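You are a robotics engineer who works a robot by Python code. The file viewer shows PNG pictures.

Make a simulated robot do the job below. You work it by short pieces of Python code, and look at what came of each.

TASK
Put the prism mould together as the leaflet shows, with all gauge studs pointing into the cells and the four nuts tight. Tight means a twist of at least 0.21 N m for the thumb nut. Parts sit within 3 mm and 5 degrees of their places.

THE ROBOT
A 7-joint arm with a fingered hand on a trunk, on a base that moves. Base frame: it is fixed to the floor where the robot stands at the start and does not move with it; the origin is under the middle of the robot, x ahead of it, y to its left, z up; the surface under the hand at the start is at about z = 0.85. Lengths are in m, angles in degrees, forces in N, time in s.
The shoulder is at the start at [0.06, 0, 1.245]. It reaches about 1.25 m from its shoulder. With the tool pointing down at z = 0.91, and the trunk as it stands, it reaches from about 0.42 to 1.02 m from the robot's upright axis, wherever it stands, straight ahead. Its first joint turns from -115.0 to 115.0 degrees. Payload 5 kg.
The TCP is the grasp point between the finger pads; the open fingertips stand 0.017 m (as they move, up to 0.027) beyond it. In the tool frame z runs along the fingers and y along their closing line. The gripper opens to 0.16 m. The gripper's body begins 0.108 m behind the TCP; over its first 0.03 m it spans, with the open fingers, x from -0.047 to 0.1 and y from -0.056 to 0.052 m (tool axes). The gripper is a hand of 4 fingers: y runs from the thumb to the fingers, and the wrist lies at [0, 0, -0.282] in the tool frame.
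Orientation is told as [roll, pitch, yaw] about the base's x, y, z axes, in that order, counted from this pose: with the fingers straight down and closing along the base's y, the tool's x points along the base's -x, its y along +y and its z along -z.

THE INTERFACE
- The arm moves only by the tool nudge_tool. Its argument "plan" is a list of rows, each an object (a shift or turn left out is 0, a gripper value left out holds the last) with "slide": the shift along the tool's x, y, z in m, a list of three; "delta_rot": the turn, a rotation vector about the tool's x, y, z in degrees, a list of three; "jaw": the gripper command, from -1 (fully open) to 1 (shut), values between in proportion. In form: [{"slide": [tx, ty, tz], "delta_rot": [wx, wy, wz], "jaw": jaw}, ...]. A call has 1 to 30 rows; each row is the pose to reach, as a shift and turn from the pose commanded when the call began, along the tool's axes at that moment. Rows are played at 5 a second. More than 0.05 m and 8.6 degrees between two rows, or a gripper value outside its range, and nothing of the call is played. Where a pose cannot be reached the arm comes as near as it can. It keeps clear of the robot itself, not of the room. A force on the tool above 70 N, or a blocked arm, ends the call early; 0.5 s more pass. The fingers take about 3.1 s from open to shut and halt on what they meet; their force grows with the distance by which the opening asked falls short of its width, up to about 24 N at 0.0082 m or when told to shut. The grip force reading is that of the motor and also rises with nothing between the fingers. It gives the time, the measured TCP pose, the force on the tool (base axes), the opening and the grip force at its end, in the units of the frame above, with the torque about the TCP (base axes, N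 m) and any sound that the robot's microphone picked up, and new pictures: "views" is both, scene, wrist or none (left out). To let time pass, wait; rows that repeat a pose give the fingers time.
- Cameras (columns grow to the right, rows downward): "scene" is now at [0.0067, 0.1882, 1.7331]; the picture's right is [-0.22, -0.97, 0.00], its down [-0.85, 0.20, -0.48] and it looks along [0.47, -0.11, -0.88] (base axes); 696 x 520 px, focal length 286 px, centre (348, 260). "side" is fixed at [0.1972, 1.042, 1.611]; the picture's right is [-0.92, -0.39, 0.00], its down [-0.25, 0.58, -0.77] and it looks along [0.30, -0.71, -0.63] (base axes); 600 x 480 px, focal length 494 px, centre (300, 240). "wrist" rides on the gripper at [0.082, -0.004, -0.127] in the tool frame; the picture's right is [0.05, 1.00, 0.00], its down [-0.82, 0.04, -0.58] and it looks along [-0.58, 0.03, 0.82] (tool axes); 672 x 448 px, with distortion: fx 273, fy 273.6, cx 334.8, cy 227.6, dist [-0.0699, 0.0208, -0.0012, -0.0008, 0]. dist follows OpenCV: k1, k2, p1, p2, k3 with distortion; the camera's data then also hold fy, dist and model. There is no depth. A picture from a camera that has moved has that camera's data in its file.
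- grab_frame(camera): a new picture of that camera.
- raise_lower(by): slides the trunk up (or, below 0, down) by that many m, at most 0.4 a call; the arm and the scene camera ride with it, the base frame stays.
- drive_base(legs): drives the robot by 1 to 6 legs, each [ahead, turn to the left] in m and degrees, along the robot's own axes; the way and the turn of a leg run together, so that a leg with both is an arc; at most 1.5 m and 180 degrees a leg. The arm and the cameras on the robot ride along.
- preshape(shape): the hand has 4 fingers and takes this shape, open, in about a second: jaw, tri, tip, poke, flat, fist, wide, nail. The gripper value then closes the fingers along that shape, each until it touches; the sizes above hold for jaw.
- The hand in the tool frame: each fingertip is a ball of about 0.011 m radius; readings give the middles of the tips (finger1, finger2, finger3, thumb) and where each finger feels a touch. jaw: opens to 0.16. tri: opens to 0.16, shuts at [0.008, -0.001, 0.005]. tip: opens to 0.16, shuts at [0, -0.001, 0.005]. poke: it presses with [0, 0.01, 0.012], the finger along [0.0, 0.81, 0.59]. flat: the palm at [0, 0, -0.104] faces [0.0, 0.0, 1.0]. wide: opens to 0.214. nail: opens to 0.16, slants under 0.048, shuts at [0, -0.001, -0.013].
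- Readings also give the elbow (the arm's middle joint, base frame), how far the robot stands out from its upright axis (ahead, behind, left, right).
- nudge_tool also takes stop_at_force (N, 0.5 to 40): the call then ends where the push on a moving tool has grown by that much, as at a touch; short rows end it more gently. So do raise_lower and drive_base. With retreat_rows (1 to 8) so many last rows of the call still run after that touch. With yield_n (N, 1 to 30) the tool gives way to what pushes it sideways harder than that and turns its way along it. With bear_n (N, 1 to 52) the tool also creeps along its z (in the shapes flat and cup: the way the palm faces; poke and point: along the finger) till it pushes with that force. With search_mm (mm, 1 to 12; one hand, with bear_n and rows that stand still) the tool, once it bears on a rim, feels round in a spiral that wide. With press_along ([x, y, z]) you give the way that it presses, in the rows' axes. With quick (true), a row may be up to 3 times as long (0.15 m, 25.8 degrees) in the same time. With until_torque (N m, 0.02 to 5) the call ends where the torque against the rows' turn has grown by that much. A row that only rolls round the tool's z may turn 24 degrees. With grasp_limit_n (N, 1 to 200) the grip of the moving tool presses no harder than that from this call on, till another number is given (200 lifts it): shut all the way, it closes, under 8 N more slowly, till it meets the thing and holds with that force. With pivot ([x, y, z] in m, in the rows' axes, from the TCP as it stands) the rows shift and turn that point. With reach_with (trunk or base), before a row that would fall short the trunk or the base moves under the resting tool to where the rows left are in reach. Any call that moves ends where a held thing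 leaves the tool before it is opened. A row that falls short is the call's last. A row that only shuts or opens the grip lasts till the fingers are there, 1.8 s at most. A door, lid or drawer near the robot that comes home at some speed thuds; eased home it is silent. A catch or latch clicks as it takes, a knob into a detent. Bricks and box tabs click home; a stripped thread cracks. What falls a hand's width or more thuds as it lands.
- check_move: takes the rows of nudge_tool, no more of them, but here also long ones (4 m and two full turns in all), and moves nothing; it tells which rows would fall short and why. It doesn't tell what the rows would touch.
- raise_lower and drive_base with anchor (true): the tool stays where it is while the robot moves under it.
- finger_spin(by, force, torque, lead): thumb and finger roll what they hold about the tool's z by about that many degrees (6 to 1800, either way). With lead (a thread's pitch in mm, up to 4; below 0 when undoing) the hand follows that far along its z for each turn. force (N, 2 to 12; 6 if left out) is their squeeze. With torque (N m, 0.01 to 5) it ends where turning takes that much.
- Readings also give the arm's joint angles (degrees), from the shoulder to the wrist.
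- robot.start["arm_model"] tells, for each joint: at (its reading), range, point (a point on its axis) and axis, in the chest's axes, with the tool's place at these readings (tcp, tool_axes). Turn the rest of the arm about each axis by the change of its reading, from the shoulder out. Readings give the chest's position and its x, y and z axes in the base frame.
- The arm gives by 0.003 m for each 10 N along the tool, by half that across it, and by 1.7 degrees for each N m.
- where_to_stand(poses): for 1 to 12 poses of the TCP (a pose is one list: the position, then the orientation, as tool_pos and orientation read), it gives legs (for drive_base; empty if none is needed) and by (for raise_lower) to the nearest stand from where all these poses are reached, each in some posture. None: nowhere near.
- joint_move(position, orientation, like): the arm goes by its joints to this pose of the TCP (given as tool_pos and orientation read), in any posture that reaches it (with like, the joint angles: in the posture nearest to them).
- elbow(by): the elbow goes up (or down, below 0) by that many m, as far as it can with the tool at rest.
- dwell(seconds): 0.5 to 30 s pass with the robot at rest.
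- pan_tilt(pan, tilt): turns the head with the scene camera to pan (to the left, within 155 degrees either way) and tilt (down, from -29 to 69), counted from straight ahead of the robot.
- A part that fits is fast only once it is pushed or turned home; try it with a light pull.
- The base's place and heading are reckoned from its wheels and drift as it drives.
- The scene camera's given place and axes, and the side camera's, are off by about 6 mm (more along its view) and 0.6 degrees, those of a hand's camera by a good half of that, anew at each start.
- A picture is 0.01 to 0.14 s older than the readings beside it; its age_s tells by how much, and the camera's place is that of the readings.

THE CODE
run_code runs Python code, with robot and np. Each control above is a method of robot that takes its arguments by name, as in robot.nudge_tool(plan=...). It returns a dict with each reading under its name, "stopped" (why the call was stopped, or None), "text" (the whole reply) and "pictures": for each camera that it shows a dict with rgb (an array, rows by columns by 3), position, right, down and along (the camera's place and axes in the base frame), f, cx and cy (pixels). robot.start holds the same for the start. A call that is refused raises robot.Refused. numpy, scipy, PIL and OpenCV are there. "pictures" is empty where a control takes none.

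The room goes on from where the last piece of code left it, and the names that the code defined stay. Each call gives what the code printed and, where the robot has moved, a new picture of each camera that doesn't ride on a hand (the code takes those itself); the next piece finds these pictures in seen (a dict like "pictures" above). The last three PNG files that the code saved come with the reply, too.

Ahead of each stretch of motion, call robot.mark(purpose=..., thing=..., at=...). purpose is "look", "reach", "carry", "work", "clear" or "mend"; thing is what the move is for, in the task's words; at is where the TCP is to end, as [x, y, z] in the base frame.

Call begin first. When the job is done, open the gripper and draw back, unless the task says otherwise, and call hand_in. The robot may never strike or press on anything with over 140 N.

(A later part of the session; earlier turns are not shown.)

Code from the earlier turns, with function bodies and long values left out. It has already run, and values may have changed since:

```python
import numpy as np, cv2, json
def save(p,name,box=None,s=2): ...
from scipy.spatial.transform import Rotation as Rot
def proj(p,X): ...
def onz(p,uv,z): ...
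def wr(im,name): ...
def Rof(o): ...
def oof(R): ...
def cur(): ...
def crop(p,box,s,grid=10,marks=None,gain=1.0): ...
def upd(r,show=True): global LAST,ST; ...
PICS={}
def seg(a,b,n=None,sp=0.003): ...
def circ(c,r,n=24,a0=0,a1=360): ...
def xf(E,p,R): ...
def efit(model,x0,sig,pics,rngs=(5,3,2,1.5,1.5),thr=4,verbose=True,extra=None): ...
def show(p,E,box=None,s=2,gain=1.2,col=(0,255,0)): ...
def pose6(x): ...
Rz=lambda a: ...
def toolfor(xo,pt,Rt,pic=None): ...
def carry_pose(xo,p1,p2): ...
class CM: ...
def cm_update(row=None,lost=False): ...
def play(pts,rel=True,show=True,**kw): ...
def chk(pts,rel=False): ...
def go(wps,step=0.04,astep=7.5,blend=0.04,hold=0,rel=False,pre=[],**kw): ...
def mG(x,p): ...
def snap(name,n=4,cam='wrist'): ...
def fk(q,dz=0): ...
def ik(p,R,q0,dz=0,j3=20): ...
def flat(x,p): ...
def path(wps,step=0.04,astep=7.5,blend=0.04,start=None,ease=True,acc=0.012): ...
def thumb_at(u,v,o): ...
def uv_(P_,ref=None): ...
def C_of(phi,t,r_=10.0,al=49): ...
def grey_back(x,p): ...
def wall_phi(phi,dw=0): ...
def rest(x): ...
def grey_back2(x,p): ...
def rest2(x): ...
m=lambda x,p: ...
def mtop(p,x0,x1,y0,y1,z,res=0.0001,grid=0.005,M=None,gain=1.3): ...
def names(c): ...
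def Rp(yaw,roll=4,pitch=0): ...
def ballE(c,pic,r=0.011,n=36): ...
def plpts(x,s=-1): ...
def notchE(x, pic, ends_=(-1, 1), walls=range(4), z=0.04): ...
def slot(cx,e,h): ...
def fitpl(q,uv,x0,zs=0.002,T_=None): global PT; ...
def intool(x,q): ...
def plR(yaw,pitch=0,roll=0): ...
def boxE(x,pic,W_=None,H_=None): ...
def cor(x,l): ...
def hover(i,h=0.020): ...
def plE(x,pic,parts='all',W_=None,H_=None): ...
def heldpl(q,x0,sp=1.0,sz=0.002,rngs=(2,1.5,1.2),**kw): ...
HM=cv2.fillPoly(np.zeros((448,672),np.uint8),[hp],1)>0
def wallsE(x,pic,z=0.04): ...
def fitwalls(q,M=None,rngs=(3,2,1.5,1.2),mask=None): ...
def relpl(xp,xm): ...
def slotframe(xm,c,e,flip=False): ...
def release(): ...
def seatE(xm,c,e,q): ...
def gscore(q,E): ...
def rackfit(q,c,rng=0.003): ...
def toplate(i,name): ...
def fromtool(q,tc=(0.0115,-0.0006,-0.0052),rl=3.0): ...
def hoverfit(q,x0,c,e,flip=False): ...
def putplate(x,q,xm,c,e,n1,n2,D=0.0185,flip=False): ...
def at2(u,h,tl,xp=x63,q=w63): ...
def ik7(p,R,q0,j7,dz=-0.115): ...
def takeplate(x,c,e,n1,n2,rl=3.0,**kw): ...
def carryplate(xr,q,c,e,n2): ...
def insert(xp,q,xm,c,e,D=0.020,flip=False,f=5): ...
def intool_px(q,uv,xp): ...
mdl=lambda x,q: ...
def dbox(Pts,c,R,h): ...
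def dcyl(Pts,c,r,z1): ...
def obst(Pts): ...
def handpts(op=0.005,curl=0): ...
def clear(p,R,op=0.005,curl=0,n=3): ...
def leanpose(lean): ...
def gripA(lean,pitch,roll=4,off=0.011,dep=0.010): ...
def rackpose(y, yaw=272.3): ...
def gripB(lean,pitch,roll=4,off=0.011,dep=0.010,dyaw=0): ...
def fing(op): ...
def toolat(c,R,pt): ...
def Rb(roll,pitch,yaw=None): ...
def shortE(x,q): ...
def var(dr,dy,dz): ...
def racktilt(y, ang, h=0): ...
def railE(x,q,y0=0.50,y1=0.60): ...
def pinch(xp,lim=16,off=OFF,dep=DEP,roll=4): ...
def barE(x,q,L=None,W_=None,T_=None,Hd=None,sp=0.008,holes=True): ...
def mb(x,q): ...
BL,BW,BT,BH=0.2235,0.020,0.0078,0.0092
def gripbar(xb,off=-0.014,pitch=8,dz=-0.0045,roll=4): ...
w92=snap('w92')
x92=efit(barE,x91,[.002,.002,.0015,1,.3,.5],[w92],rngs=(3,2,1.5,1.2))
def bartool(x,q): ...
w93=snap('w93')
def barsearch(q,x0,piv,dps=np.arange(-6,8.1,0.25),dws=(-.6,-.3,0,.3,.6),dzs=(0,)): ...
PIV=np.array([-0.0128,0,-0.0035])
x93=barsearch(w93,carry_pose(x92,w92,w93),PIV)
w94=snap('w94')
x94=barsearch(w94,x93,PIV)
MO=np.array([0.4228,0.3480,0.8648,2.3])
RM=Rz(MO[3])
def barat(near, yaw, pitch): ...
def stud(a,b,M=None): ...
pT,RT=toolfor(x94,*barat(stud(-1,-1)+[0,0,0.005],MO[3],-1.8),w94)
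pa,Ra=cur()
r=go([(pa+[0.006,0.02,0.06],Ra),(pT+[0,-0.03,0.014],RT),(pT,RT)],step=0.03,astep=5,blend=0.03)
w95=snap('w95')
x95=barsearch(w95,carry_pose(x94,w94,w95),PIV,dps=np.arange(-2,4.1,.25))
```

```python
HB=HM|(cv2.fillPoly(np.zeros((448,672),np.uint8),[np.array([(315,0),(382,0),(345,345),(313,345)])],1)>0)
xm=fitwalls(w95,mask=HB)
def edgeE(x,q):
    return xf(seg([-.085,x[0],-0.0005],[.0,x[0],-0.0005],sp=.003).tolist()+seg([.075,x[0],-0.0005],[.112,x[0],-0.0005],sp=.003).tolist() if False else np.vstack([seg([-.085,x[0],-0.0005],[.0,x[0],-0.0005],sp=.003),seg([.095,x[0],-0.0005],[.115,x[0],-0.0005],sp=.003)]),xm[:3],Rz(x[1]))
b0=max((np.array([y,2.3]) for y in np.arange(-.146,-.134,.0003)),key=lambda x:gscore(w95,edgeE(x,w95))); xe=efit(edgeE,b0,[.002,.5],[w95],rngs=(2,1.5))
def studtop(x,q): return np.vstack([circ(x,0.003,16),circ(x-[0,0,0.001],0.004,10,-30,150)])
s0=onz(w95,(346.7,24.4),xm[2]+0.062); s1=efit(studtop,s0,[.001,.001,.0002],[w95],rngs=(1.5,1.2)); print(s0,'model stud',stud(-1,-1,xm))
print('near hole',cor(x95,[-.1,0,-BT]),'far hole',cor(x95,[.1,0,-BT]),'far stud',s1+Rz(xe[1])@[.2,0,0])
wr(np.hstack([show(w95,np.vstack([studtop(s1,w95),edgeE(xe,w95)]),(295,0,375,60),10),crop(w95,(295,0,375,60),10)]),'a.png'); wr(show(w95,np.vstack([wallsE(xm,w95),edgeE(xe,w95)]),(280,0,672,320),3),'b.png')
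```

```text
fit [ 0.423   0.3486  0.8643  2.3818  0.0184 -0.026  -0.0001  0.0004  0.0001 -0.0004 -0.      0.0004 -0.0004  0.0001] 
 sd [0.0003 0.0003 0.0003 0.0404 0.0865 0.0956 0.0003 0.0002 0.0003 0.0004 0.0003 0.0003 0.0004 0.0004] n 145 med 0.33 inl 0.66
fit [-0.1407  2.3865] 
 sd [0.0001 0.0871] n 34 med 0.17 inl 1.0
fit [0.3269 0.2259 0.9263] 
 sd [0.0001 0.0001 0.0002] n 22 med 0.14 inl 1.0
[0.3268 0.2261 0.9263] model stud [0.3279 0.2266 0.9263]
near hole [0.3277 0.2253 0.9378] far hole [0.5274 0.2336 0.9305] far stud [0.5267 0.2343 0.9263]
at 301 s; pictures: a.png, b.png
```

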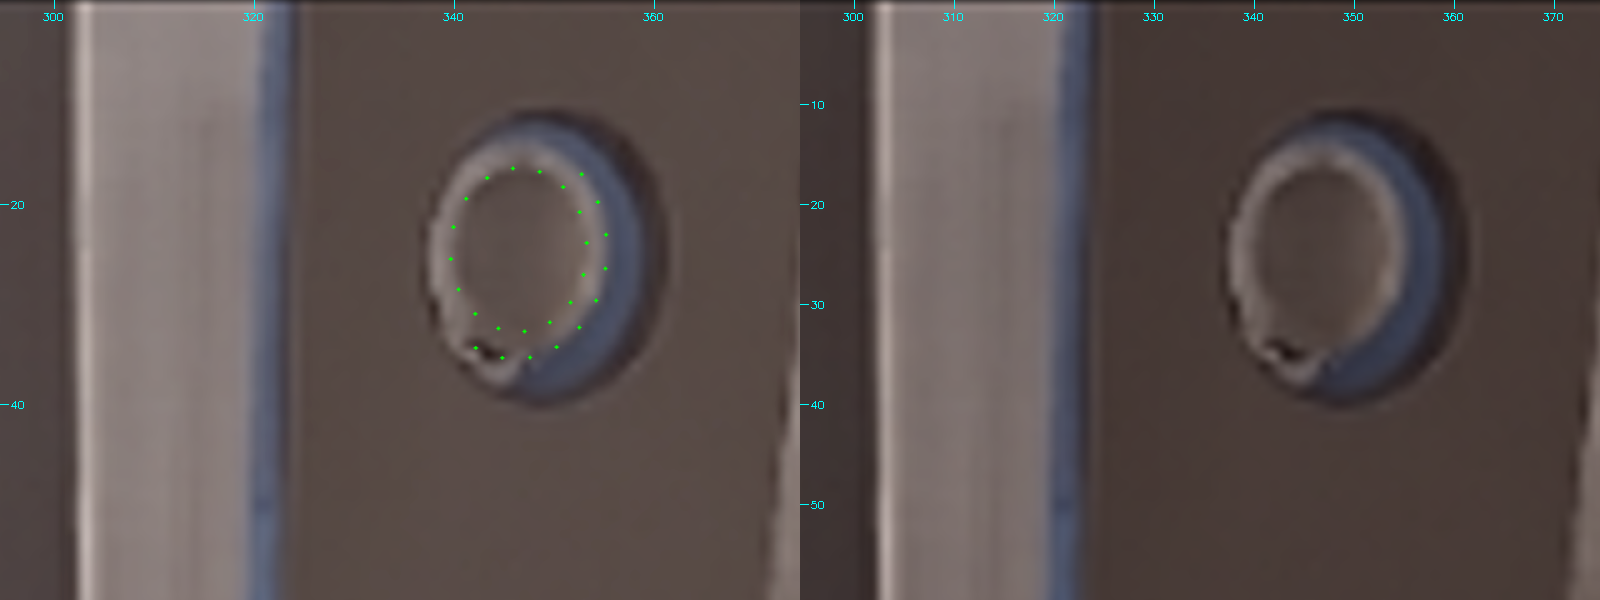

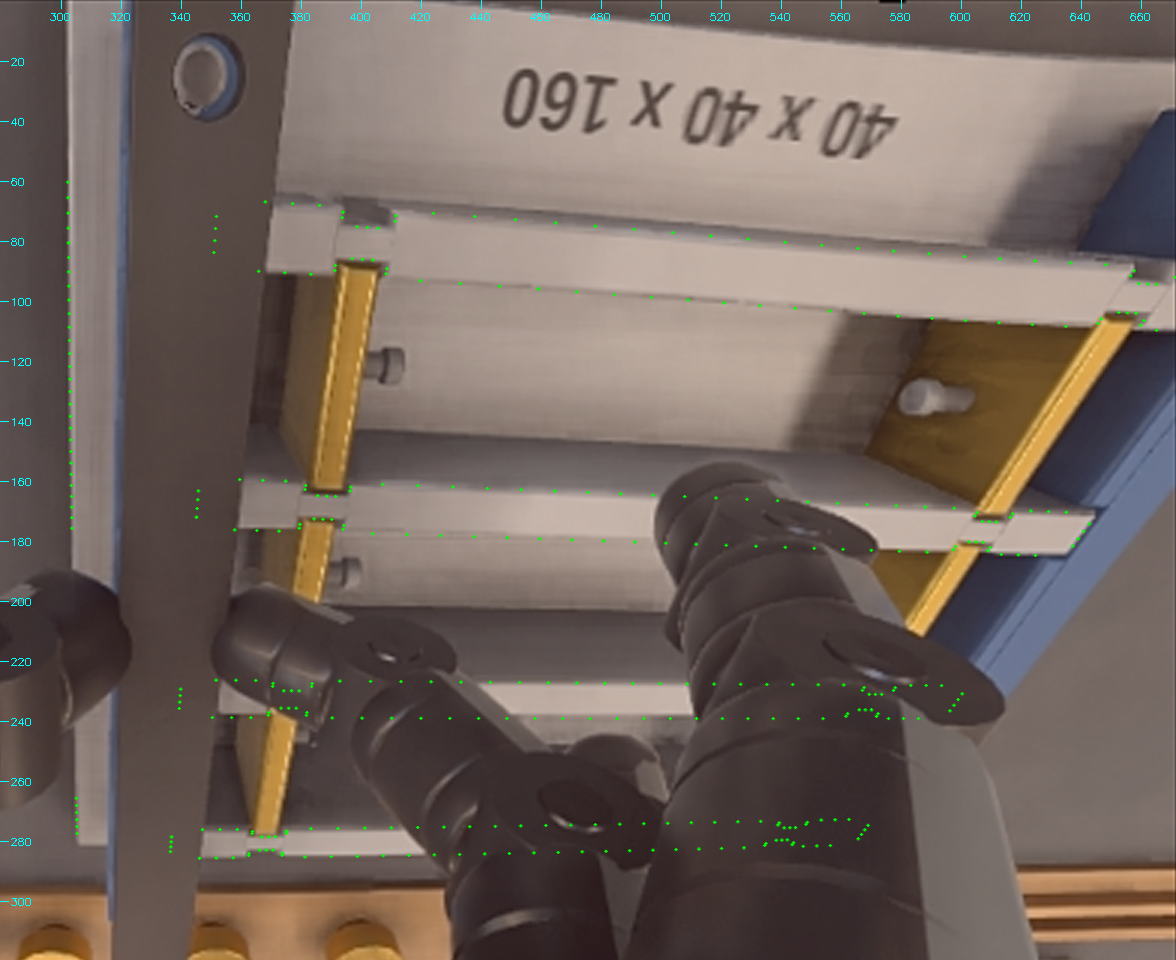

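```python
def bto(h,pitch,x=x95,q=w95,s=s1,yaw=2.385): return toolfor(x,*barat(s+[0,0,h],yaw,pitch),q)
seq=[(0.009,1.6),(0.006,1.0),(0.003,0.6),(0.0,0.4),(-0.003,0.3),(-0.0065,0.2),(-0.010,0.1),(-0.012,0)]
r=play([bto(*s) for s in seq],stop_at_force=4); print(cur()[0]-bto(*seq[-1])[0],r['fingertips'],r.get('touch'))
w96=snap('w96'); x96=barsearch(w96,carry_pose(x95,w95,w96),PIV,dps=np.arange(-8,8.1,.25))
print('near hole',cor(x96,[-.1,0,-BT]),'far hole',cor(x96,[.1,0,-BT]))
wr(np.hstack([crop(w96,(290,0,400,160),6,gain=1.3),crop(w96,(280,230,390,390),6,gain=1.3)]),'a.png')
```

```text
t 303.5 pos [0.4132, 0.2299, 0.9215] ori [3.8, -1.3, 2.3] F [-0.9, -0.3, -2.6] M [0.02, 0.04, -0.03] open 0.0169 grip 22.1 stopped None
[-0.001  -0.     -0.0008] [[0.0298, 0.0959, 0.004], [0.0004, 0.0176, 0.0059], [-0.0299, 0.0976, 0.0035], [-0.0004, -0.0193, 0.0027]] [None, [0.0009, 0.0115, 0.005], None, [-0.0008, -0.0088, 0.0036]]
fit [ 0.4279  0.2304  0.9216 -0.3607  2.7547  2.1545] 
 sd [0.0001 0.0001 0.0004 0.8833 0.202  0.0467] n 74 med 0.26 inl 0.78
tips in bar [[-13.0, 18.5, -4.4], [-12.2, -18.6, -3.9]] bar rot in tool [-4.29  4.12 -0.38]
near hole [0.3277 0.2265 0.9187] far hole [0.5273 0.2341 0.909 ]
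at 303 s; pictures: scene, side, a.png
```

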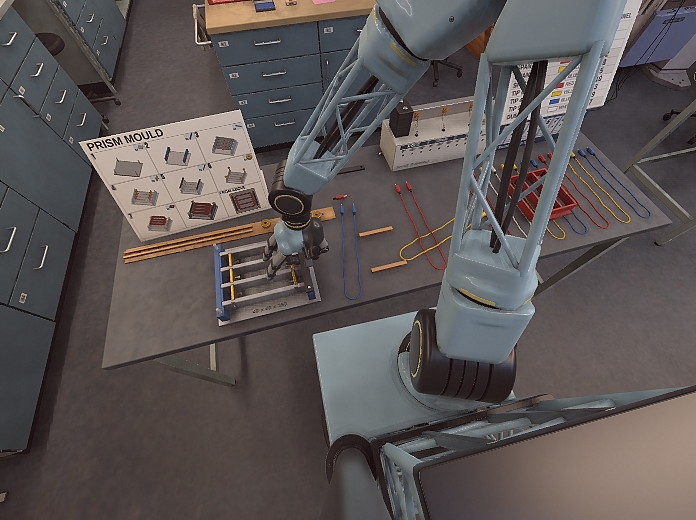

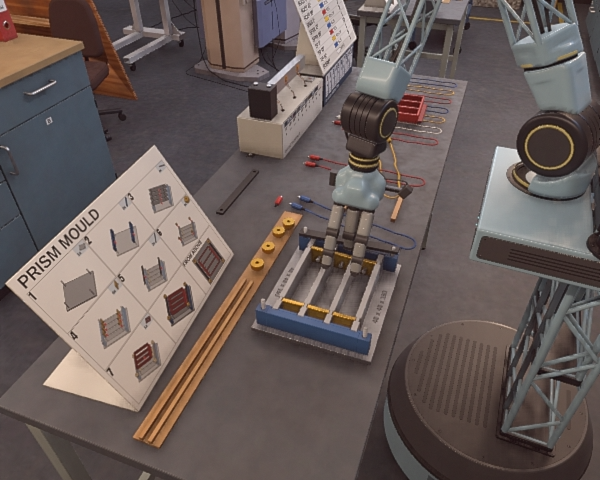

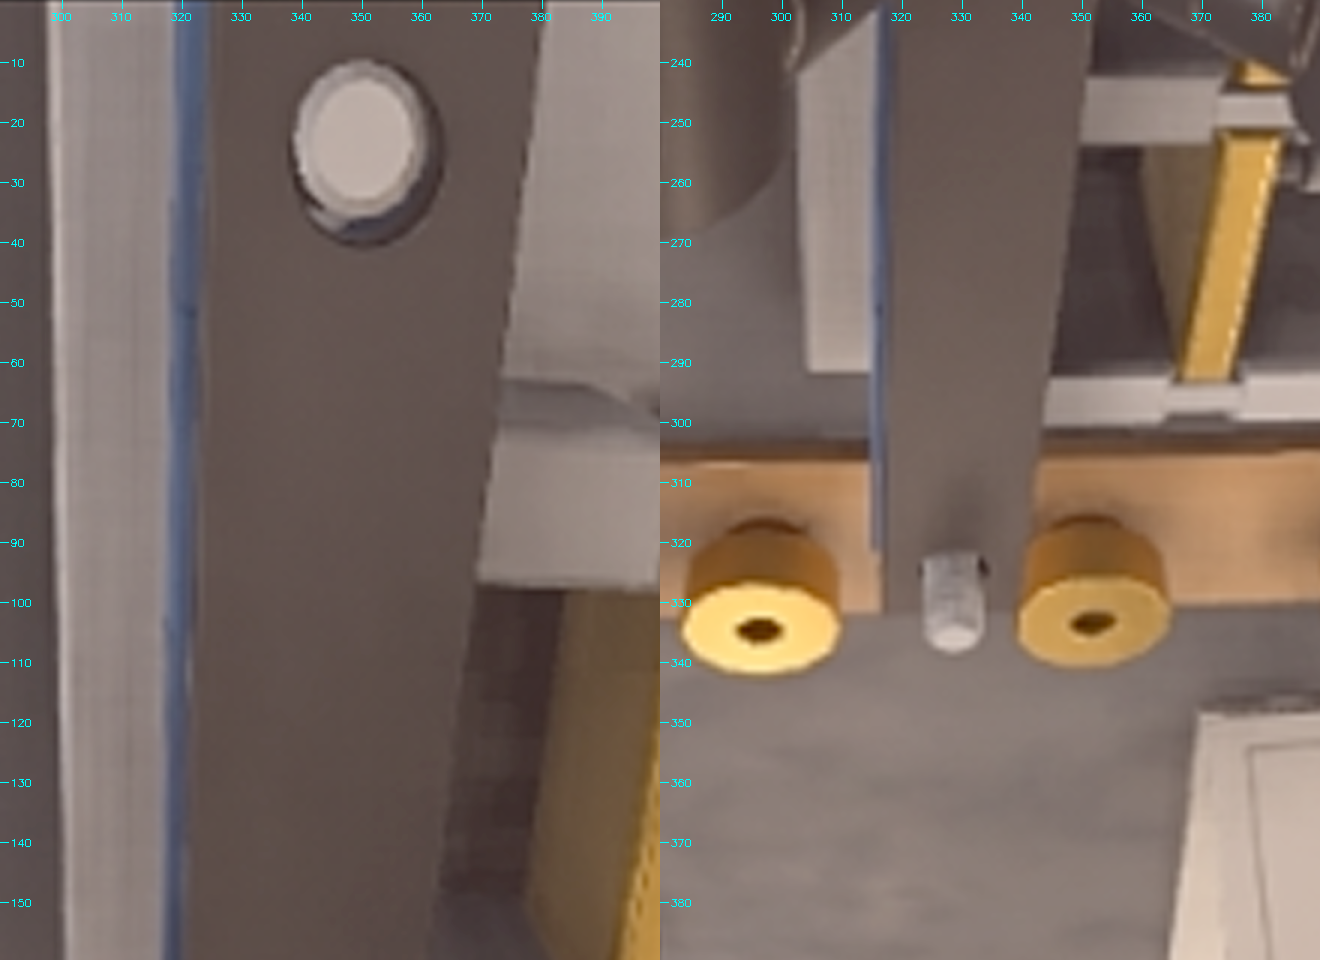

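```python
pa,Ra=cur()
robot.mark(purpose='clear',thing='first clamp bar',at=(pa+[0.02,0,0.05]).tolist())
r=play([(pa-[0,0,0.0015],Ra),(pa-[0,0,0.0015],Ra,0.030),(pa+[0,0,0.003],Ra,0.036),(pa+[0,0,0.012],Ra,0.036),(pa+[0.003,0,0.026],Ra,0.036),(pa+[0.008,0,0.04],Ra,0.036)])
w97=snap('w97'); save(w97,'b.png')
xs_=np.r_[MO[:3]+RM@[0,-0.118,0.048],0,0,2.38]; xs_=efit(barE,xs_,[.002,.002,.002,.3,1,.5],[w97],rngs=(3,2,1.5)); xm=fitwalls(w97,mask=HB); print('bar top over walls',xs_[2]-xm[2]-0.04)
wr(np.hstack([crop(w97,(230,280,430,345),7,gain=1.2)]),'a.png')
```

```text
t 305.9 pos [0.4216, 0.2308, 0.9622] ori [3.8, -1.4, 2.3] F [0.2, -0.3, -0.4] M [-0.03, 0.03, -0.01] open 0.0366 grip 0.1 stopped None
fit [0.4251 0.2289 0.9153 0.0258 1.4951 2.3045] 
 sd [0.0001 0.0001 0.001  0.2988 0.5342 0.0754] n 82 med 0.39 inl 0.63
fit [ 0.4218  0.3476  0.8629  2.4063 -0.0047 -0.     -0.0001  0.0003  0.0001 -0.0004  0.0002  0.     -0.0004  0.0001] 
 sd [0.0003 0.0004 0.0003 0.0411 0.0896 0.0958 0.0003 0.0002 0.0003 0.0004 0.0003 0.0003 0.0004 0.0004] n 161 med 0.38 inl 0.66
bar top over walls 0.012392701954798725
at 306 s; pictures: scene, side, b.png, a.png
```

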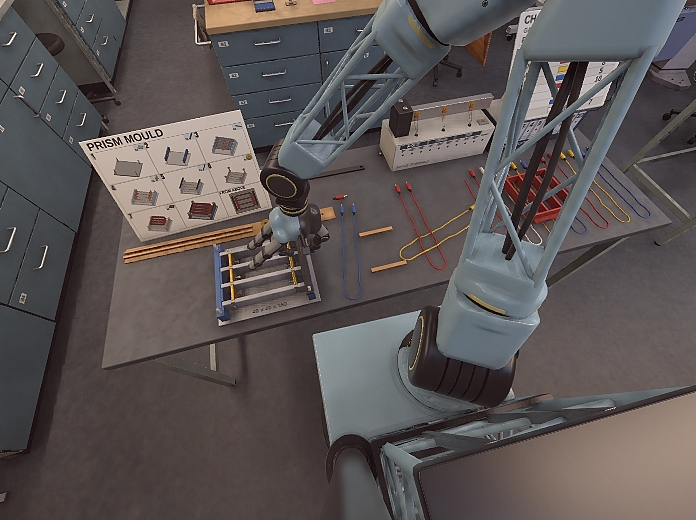

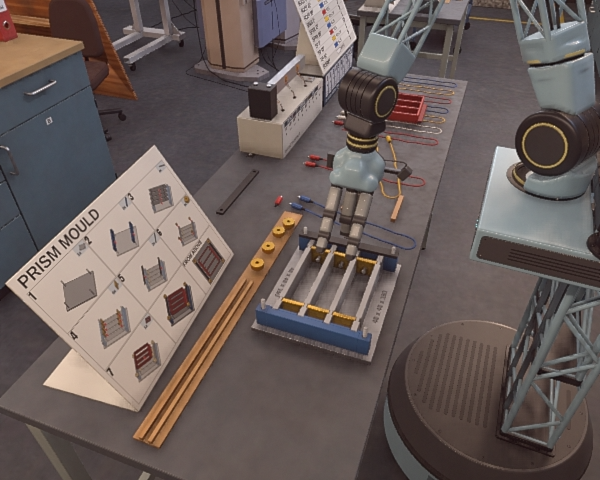

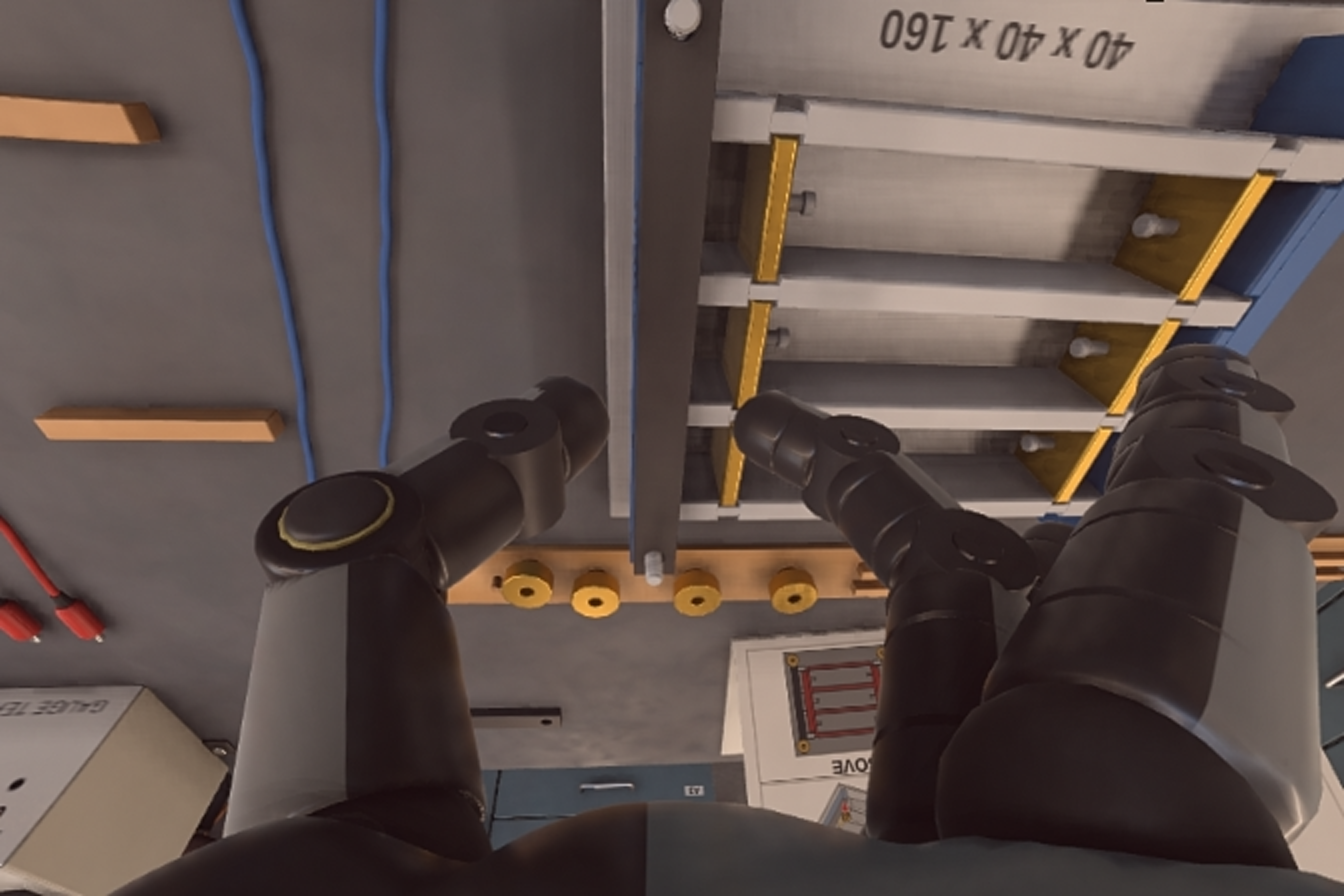

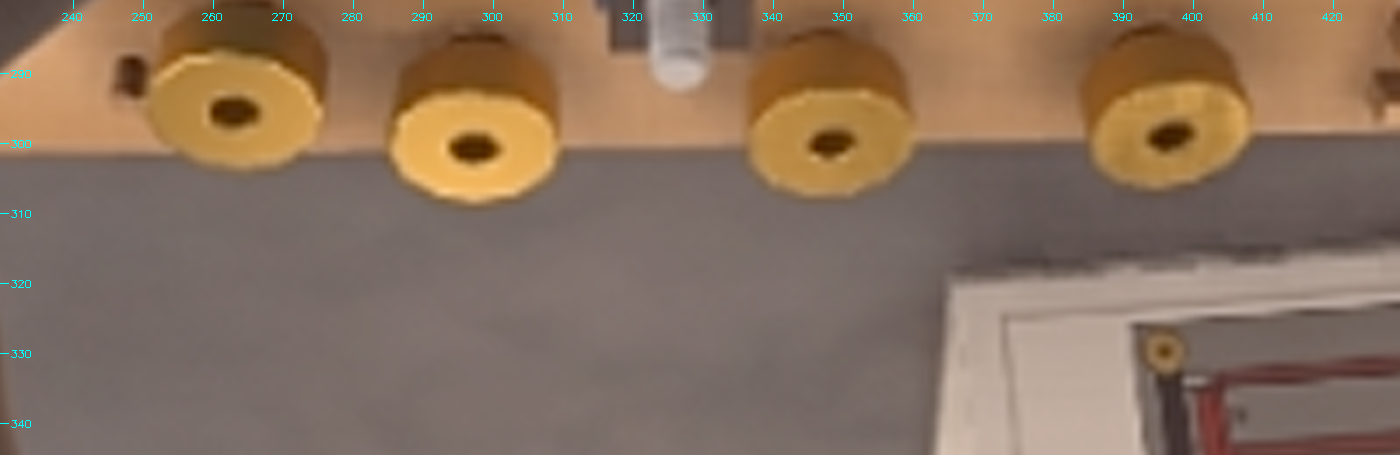

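```python
d98=snap('d98',8,'side'); s98=snap('s98',8,'scene')
xs0=np.r_[xm[:3]+Rz(xm[3])@[-0.0005,-0.1185,0.048],0,0,2.38]
wr(np.hstack([crop(w97,(300,0,380,100),8,gain=1.3),show(w97,barE(xs0,w97),(300,0,380,100),8)]),'a.png')
wr(np.hstack([crop(d98,(365,235,415,285),14,gain=1.3),show(d98,barE(xs0,d98,sp=0.004),(365,235,415,285),14)]),'b.png')
def sidesE(x,q):
    po,Ro=pose6(x); return xf(np.vstack([seg([-.105,s*.0098,0],[.11,s*.0098,0],sp=.004) for s in (-1,1)]+[seg([BL/2,s*.005,0],[BL/2,s*.009,0],n=2) for s in (-1,1)]),po,Ro)
xq=efit(sidesE,xs0,[.0005,.002,.004,.1,2,.5],[w97],rngs=(2,1.5)); print('near',cor(xq,[-.1,0,0])[2]-xm[2]-0.04,'far',cor(xq,[.1,0,0])[2]-xm[2]-0.04)
wr(np.hstack([crop(w97,(300,240,360,300),11,gain=1.3),show(w97,barE(xs0,w97),(300,240,360,300),11)]),'c.png')
```

```text
fit [0.4262 0.2283 0.9212 0.0009 5.0257 2.795 ] 
 sd [0.0005 0.0001 0.0005 0.0999 0.295  0.0472] n 103 med 0.25 inl 0.82
near 0.027015914885965032 far 0.00949527578665247
at 306 s; pictures: a.png, b.png, c.png
```

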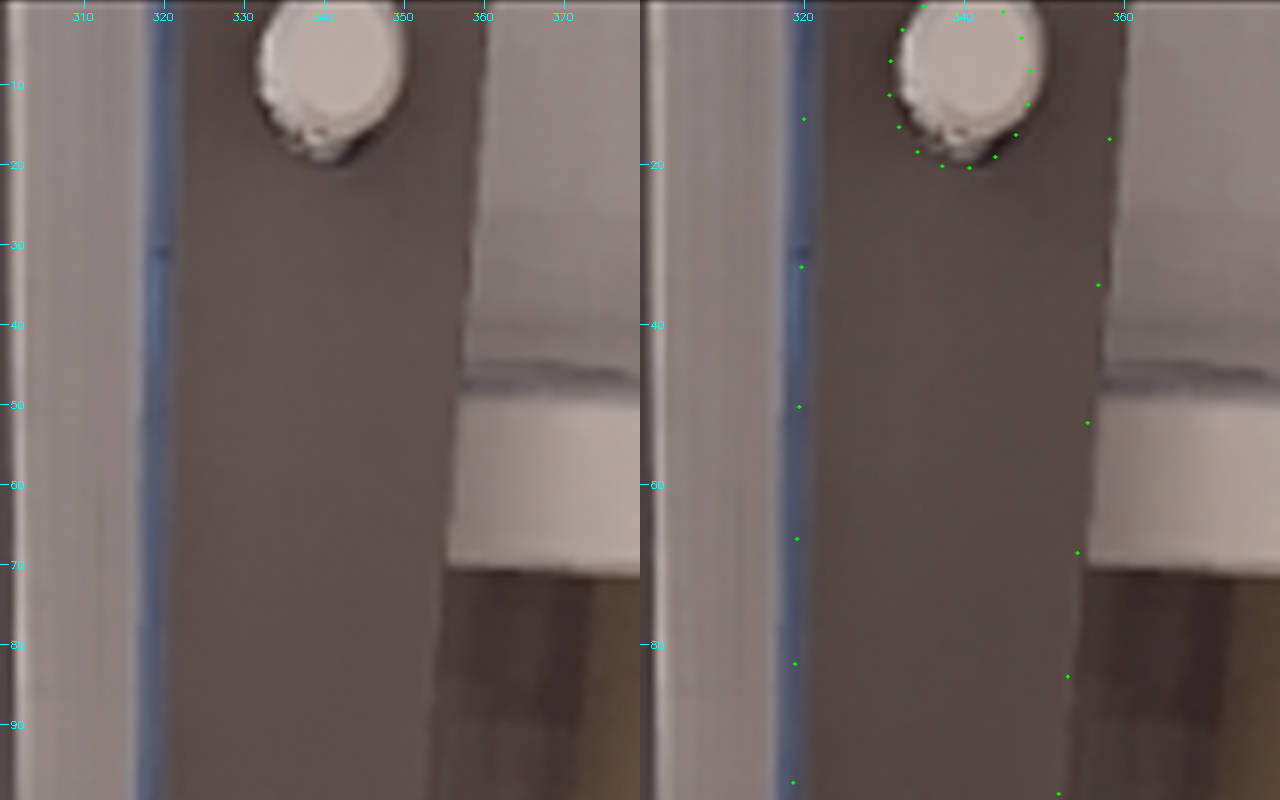

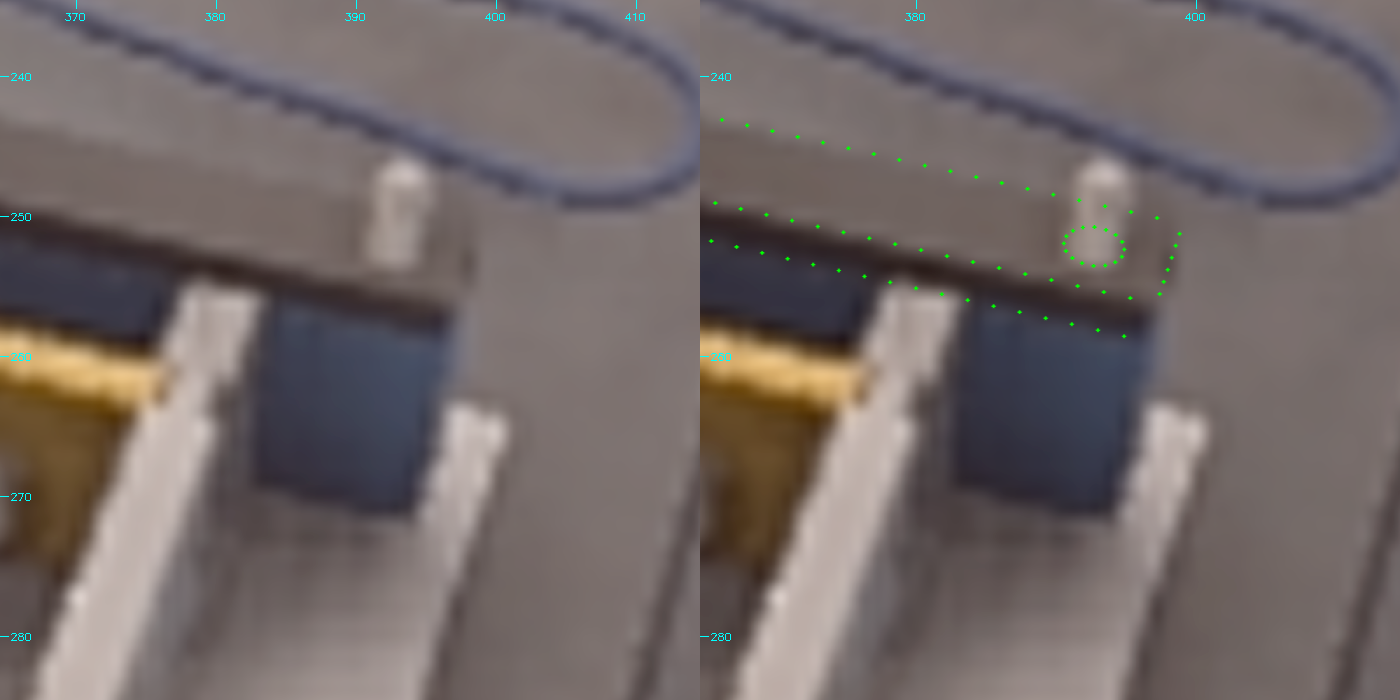

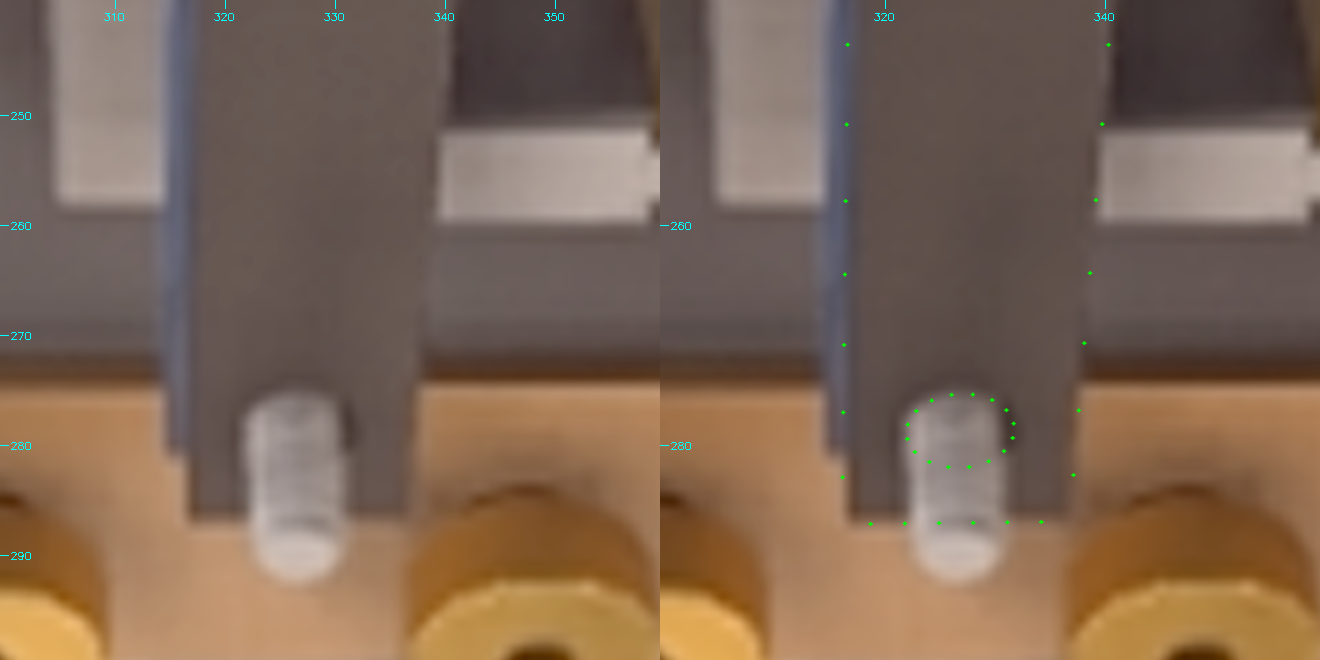

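```python
import inspect
q=snap('sc98',cam='scene'); save(q,'a.png',s=2)
q=snap('sd98',cam='side'); save(q,'b.png',s=2)
save(PICS['w97'],'c.png',s=2)
```

```text
at 306 s; pictures: a.png, b.png, c.png
```

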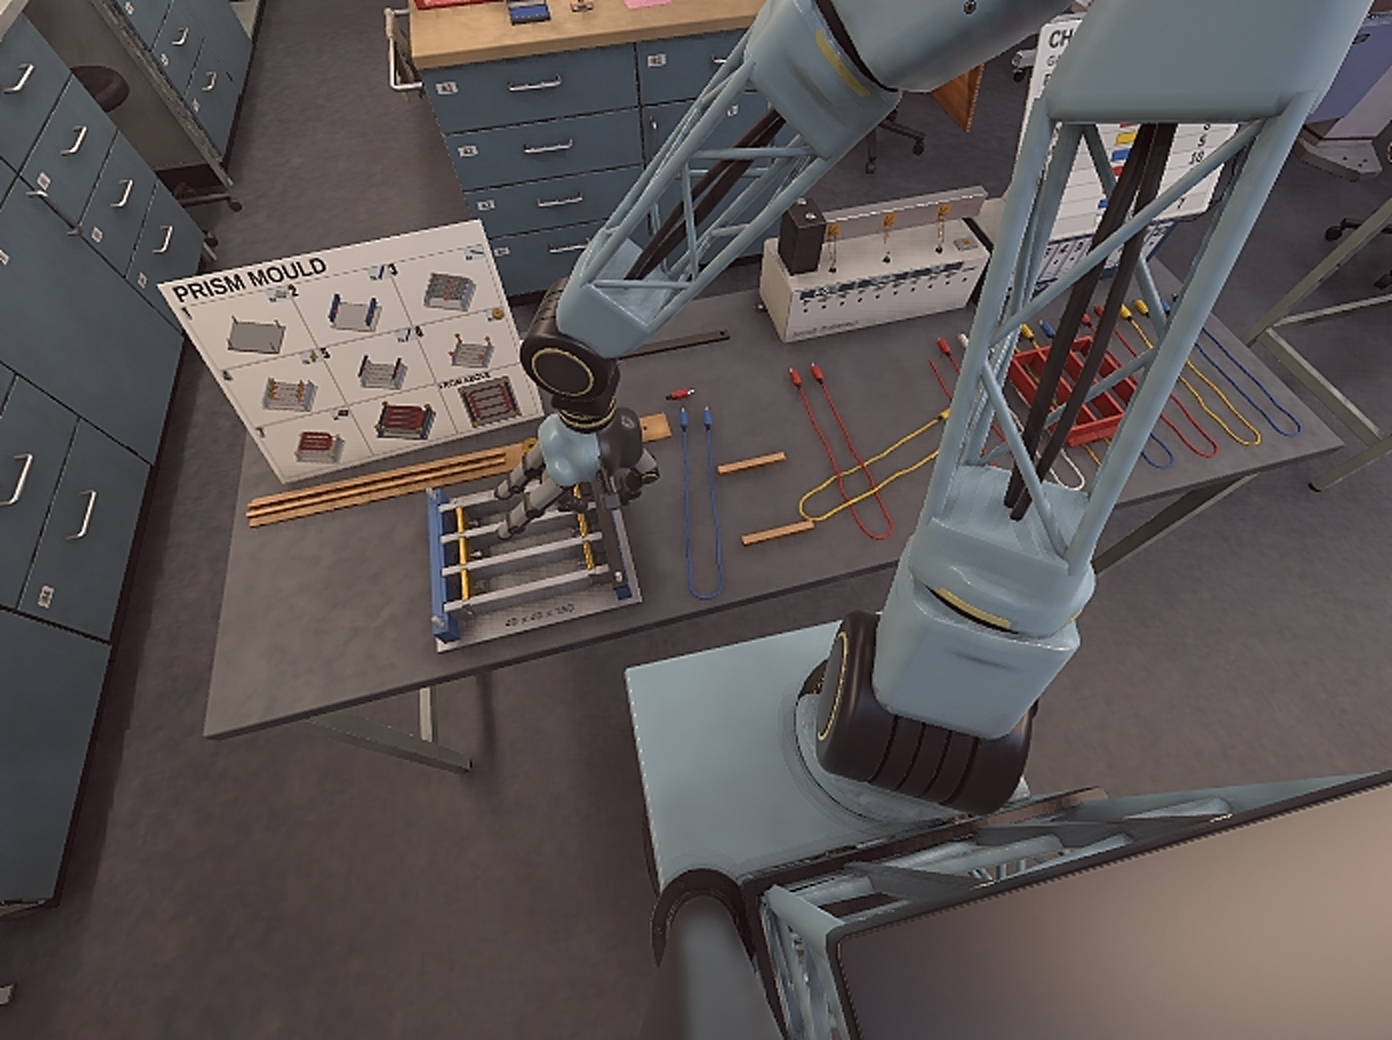

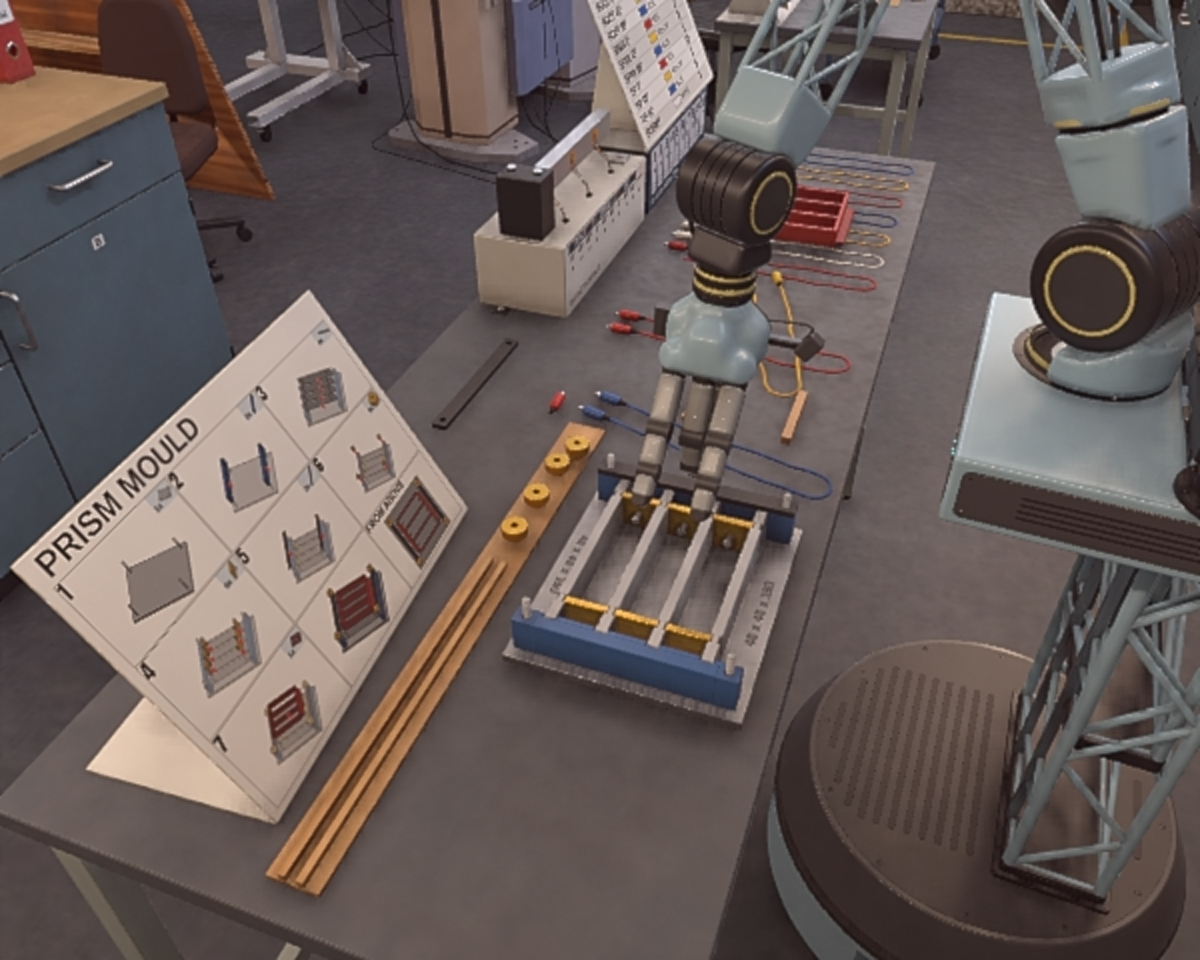

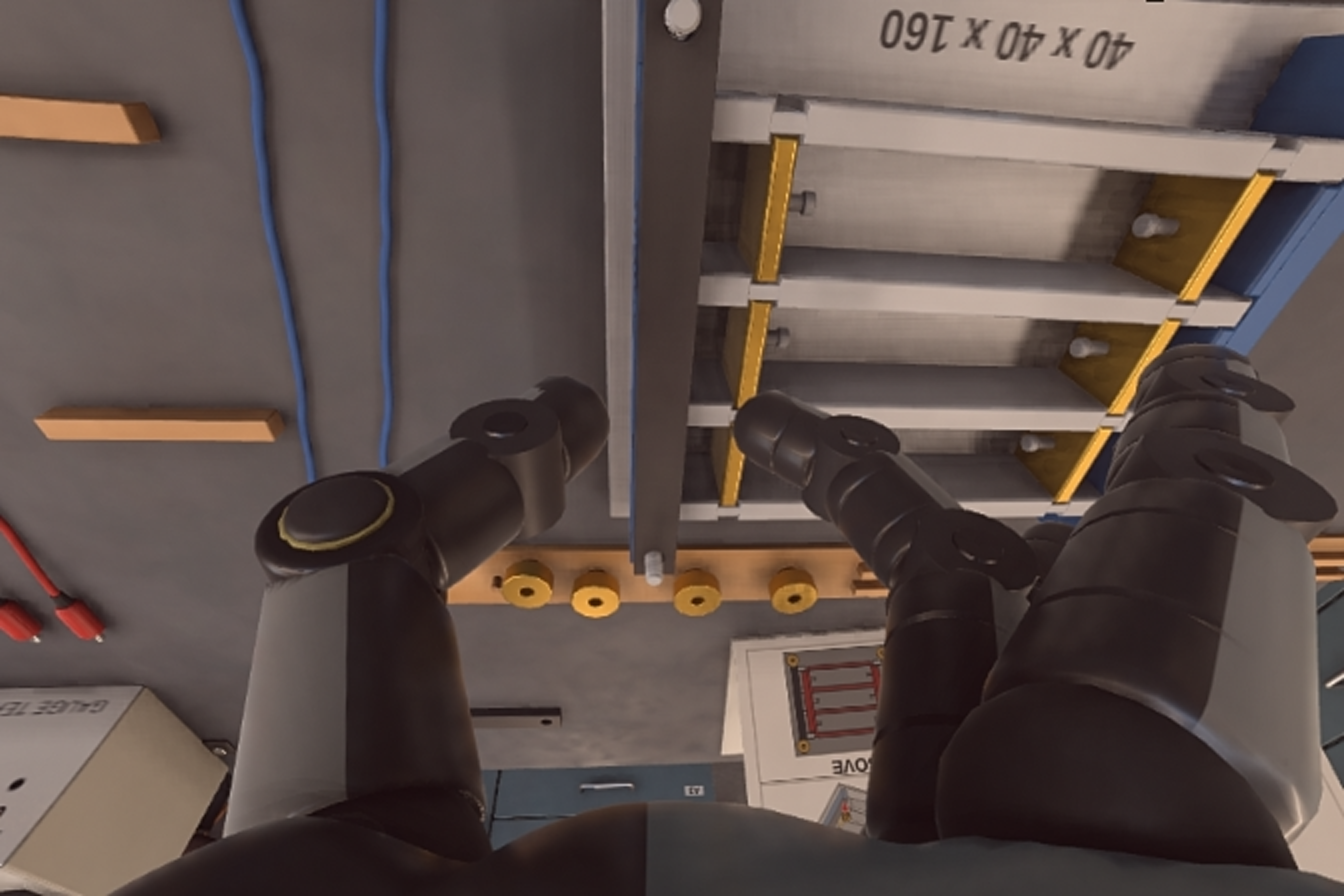

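```python
x1=np.array([0.789,0.067,0.859,0,0,-88.0])
ims=[]
for n in ['w2','w57','w62','w95','w97','sd98','sc98']:
    q=PICS[n]
    uv=proj(q,barE(x1,q)[:,:3]); print(n,q['tcp'].round(3) if 'tcp' in q else None,np.nanmin(uv,0).round(0),np.nanmax(uv,0).round(0))
for n in ['w2','w57','w62','w95','sd98']:
    q=PICS[n]; uv=proj(q,barE(x1,q)[:,:3]); a=np.nanmin(uv,0)-15; b=np.nanmax(uv,0)+15
    a=np.maximum(a,0); b=np.minimum(b,[q['rgb'].shape[1],q['rgb'].shape[0]])
    s=min(900/(b[0]-a[0]),400/(b[1]-a[1]))
    im=show(q,barE(x1,q,sp=0.02),(int(a[0]),int(a[1]),int(b[0]),int(b[1])),s=s,gain=1.5)
    c=np.zeros((im.shape[0],900,3),np.uint8); c[:,:min(900,im.shape[1])]=im[:,:900]; ims.append(c)
wr(np.vstack(ims),'a.png')
```

```text
w2 [0.714 0.082 0.884] [401.  21.] [525. 323.]
w57 [0.435 0.264 0.946] [114. 357.] [260. 373.]
w62 [0.491 0.267 0.945] [ 88. 344.] [252. 357.]
w95 [0.415 0.229 0.943] [134. 376.] [280. 388.]
w97 [0.421 0.23  0.961] [142. 354.] [282. 365.]
sd98 [0.421 0.23  0.961] [217. 169.] [259. 214.]
sc98 [0.421 0.23  0.961] [304. 164.] [365. 181.]
at 306 s; pictures: a.png
```

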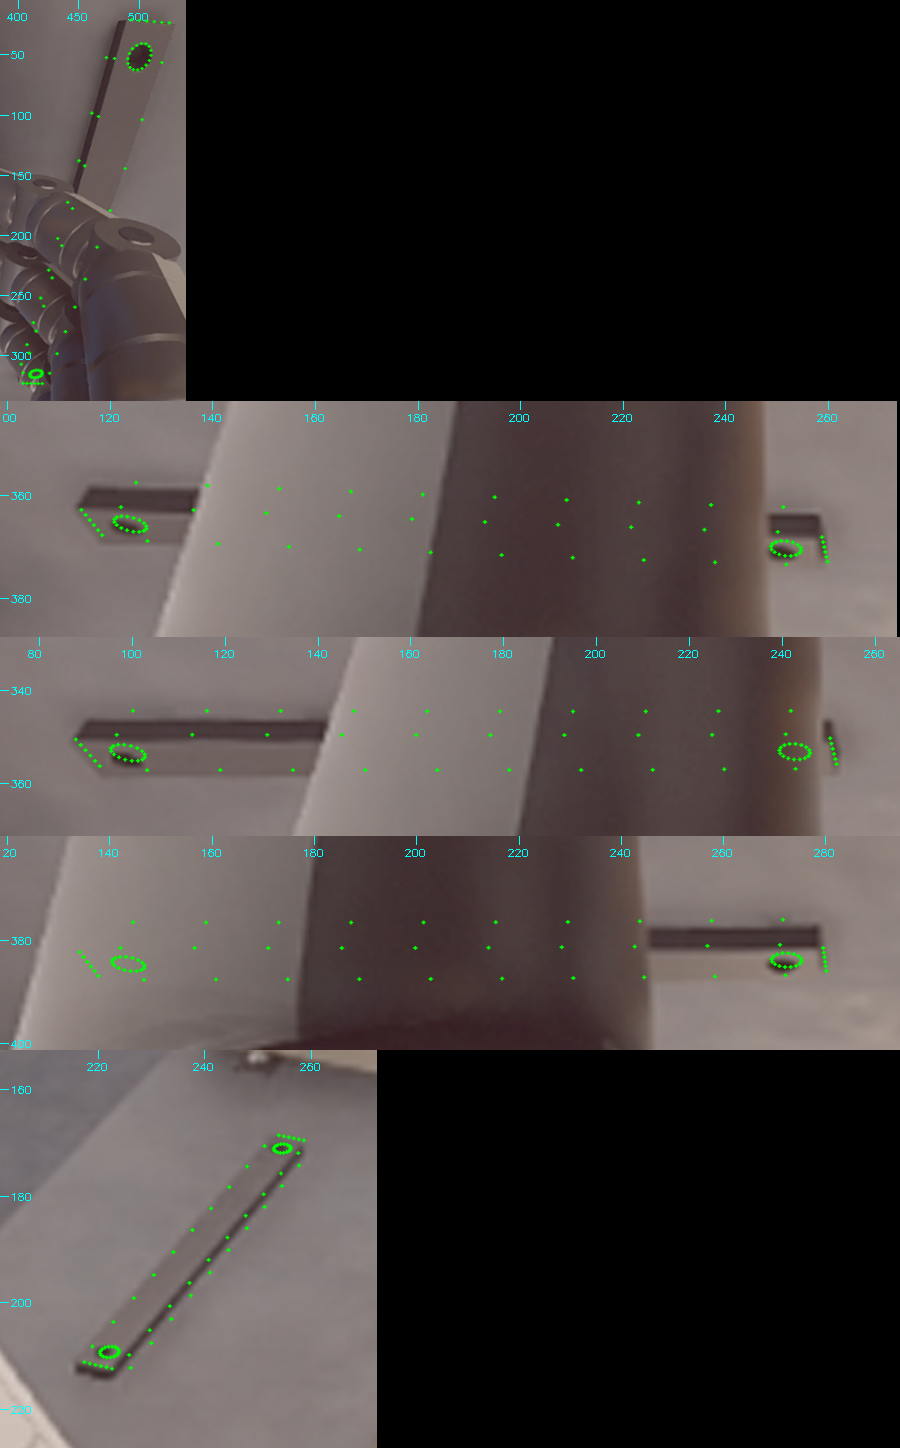

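```python
robot.mark(purpose='reach',thing='second black clamp bar',at=[0.789,0.067,0.858])
r=upd(robot.preshape(shape='nail')); CM.p,CM.R=cur(); cm_update(None,lost=True)
print(r['text'])
Rg=Rof([0,0,-88])
pts=path([([0.56,0.16,0.975],Rof([2,0,-35]),0.03),([0.76,0.075,0.95],Rof([0,0,-84]),0.03),([0.789,0.067,0.905],Rg,0.03)],step=0.042,astep=8,blend=0.06,start=(CM.p,CM.R))
print(len(pts),chk(pts),min(clear(p,R,0.16)[0] for p,R,_ in pts))
```

```text
t 306.8 pos [0.4206, 0.2303, 0.9617] ori [3.8, -1.4, 2.3] F [-0.2, 0.8, 0.3] M [0.02, 0.04, 0.02] open 0.1594 grip 0.1 stopped None
clock: 306.8
tool_pos: [0.4206, 0.2303, 0.9617]
orientation: [3.8, -1.4, 2.3]
wrist_force: [-0.2, 0.8, 0.3]
moment: [0.02, 0.04, 0.02]
opening: 0.1594
gripper_force: 0.1
shape: nail
fingertips: [[0.0296, 0.1244, -0.0148], [-0.0001, 0.0892, 0.0072], [-0.0308, 0.1261, -0.0146], [0.0, -0.0889, 0.0064]]
joint angles: [28.3, 23.1, 66.8, 137.8, -34.8, 34.2, -26.9]
elbow: [0.2663, -0.0653, 1.5832]
trunk travel left (down, up): [-0.485, 0.505]
robot x, y, heading: [0.0, 0.0053, 0.0]
stands out: [0.477, 0.31, 0.37, 0.35]
chest position: [0.0005, -0.0012, 1.1297]
chest axes: [[1.0, 0.0, -0.0001], [0.0, 1.0, -0.0001], [0.0001, 0.0001, 1.0]]
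head pan, tilt: [-12.9, 61.1]
15 every row is in reach (38.0, 'table', 0)
at 307 s; pictures: scene, side
```

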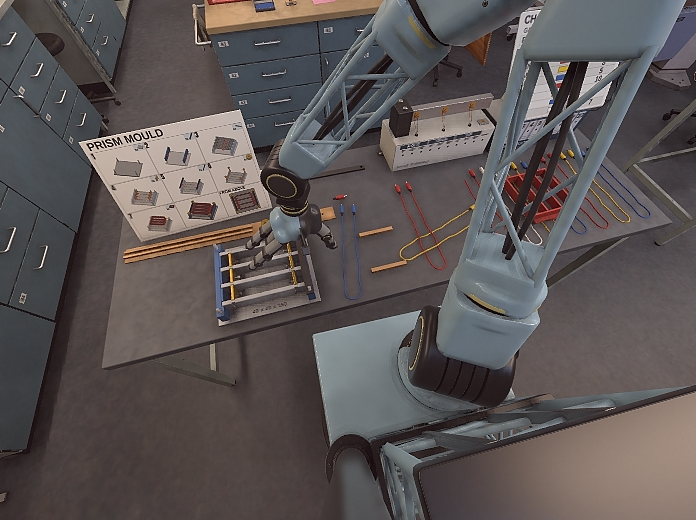

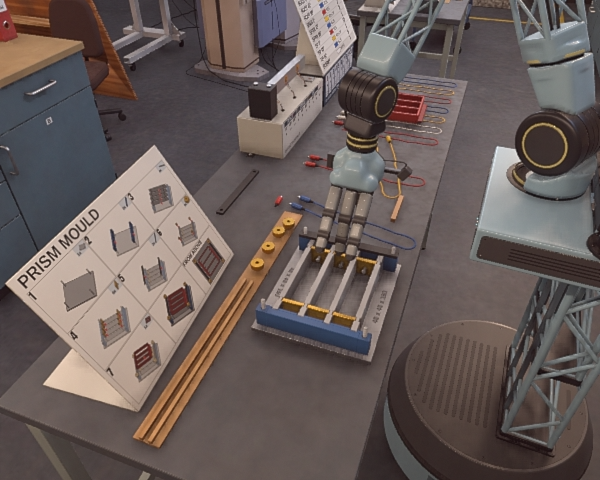

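```python
r=play(pts+[pts[-1]],rel=False)
print(r['fingertips'])
q=snap('w99'); save(q,'a.png',s=2)
wr(show(q,barE(x1,q,sp=0.01),(230,0,450,400),s=3,gain=1.4),'b.png')
```

```text
t 310.5 pos [0.7895, 0.0674, 0.9022] ori [-0.3, 0.1, -87.9] F [0.3, 0.0, -0.4] M [-0.04, 0.03, 0.01] open 0.03 grip 0.0 stopped None
[[0.0297, 0.1243, -0.0136], [-0.0005, 0.0257, -0.0116], [-0.0299, 0.1231, -0.0141], [-0.0005, -0.0277, -0.0142]]
at 310 s; pictures: scene, side, a.png, b.png
```

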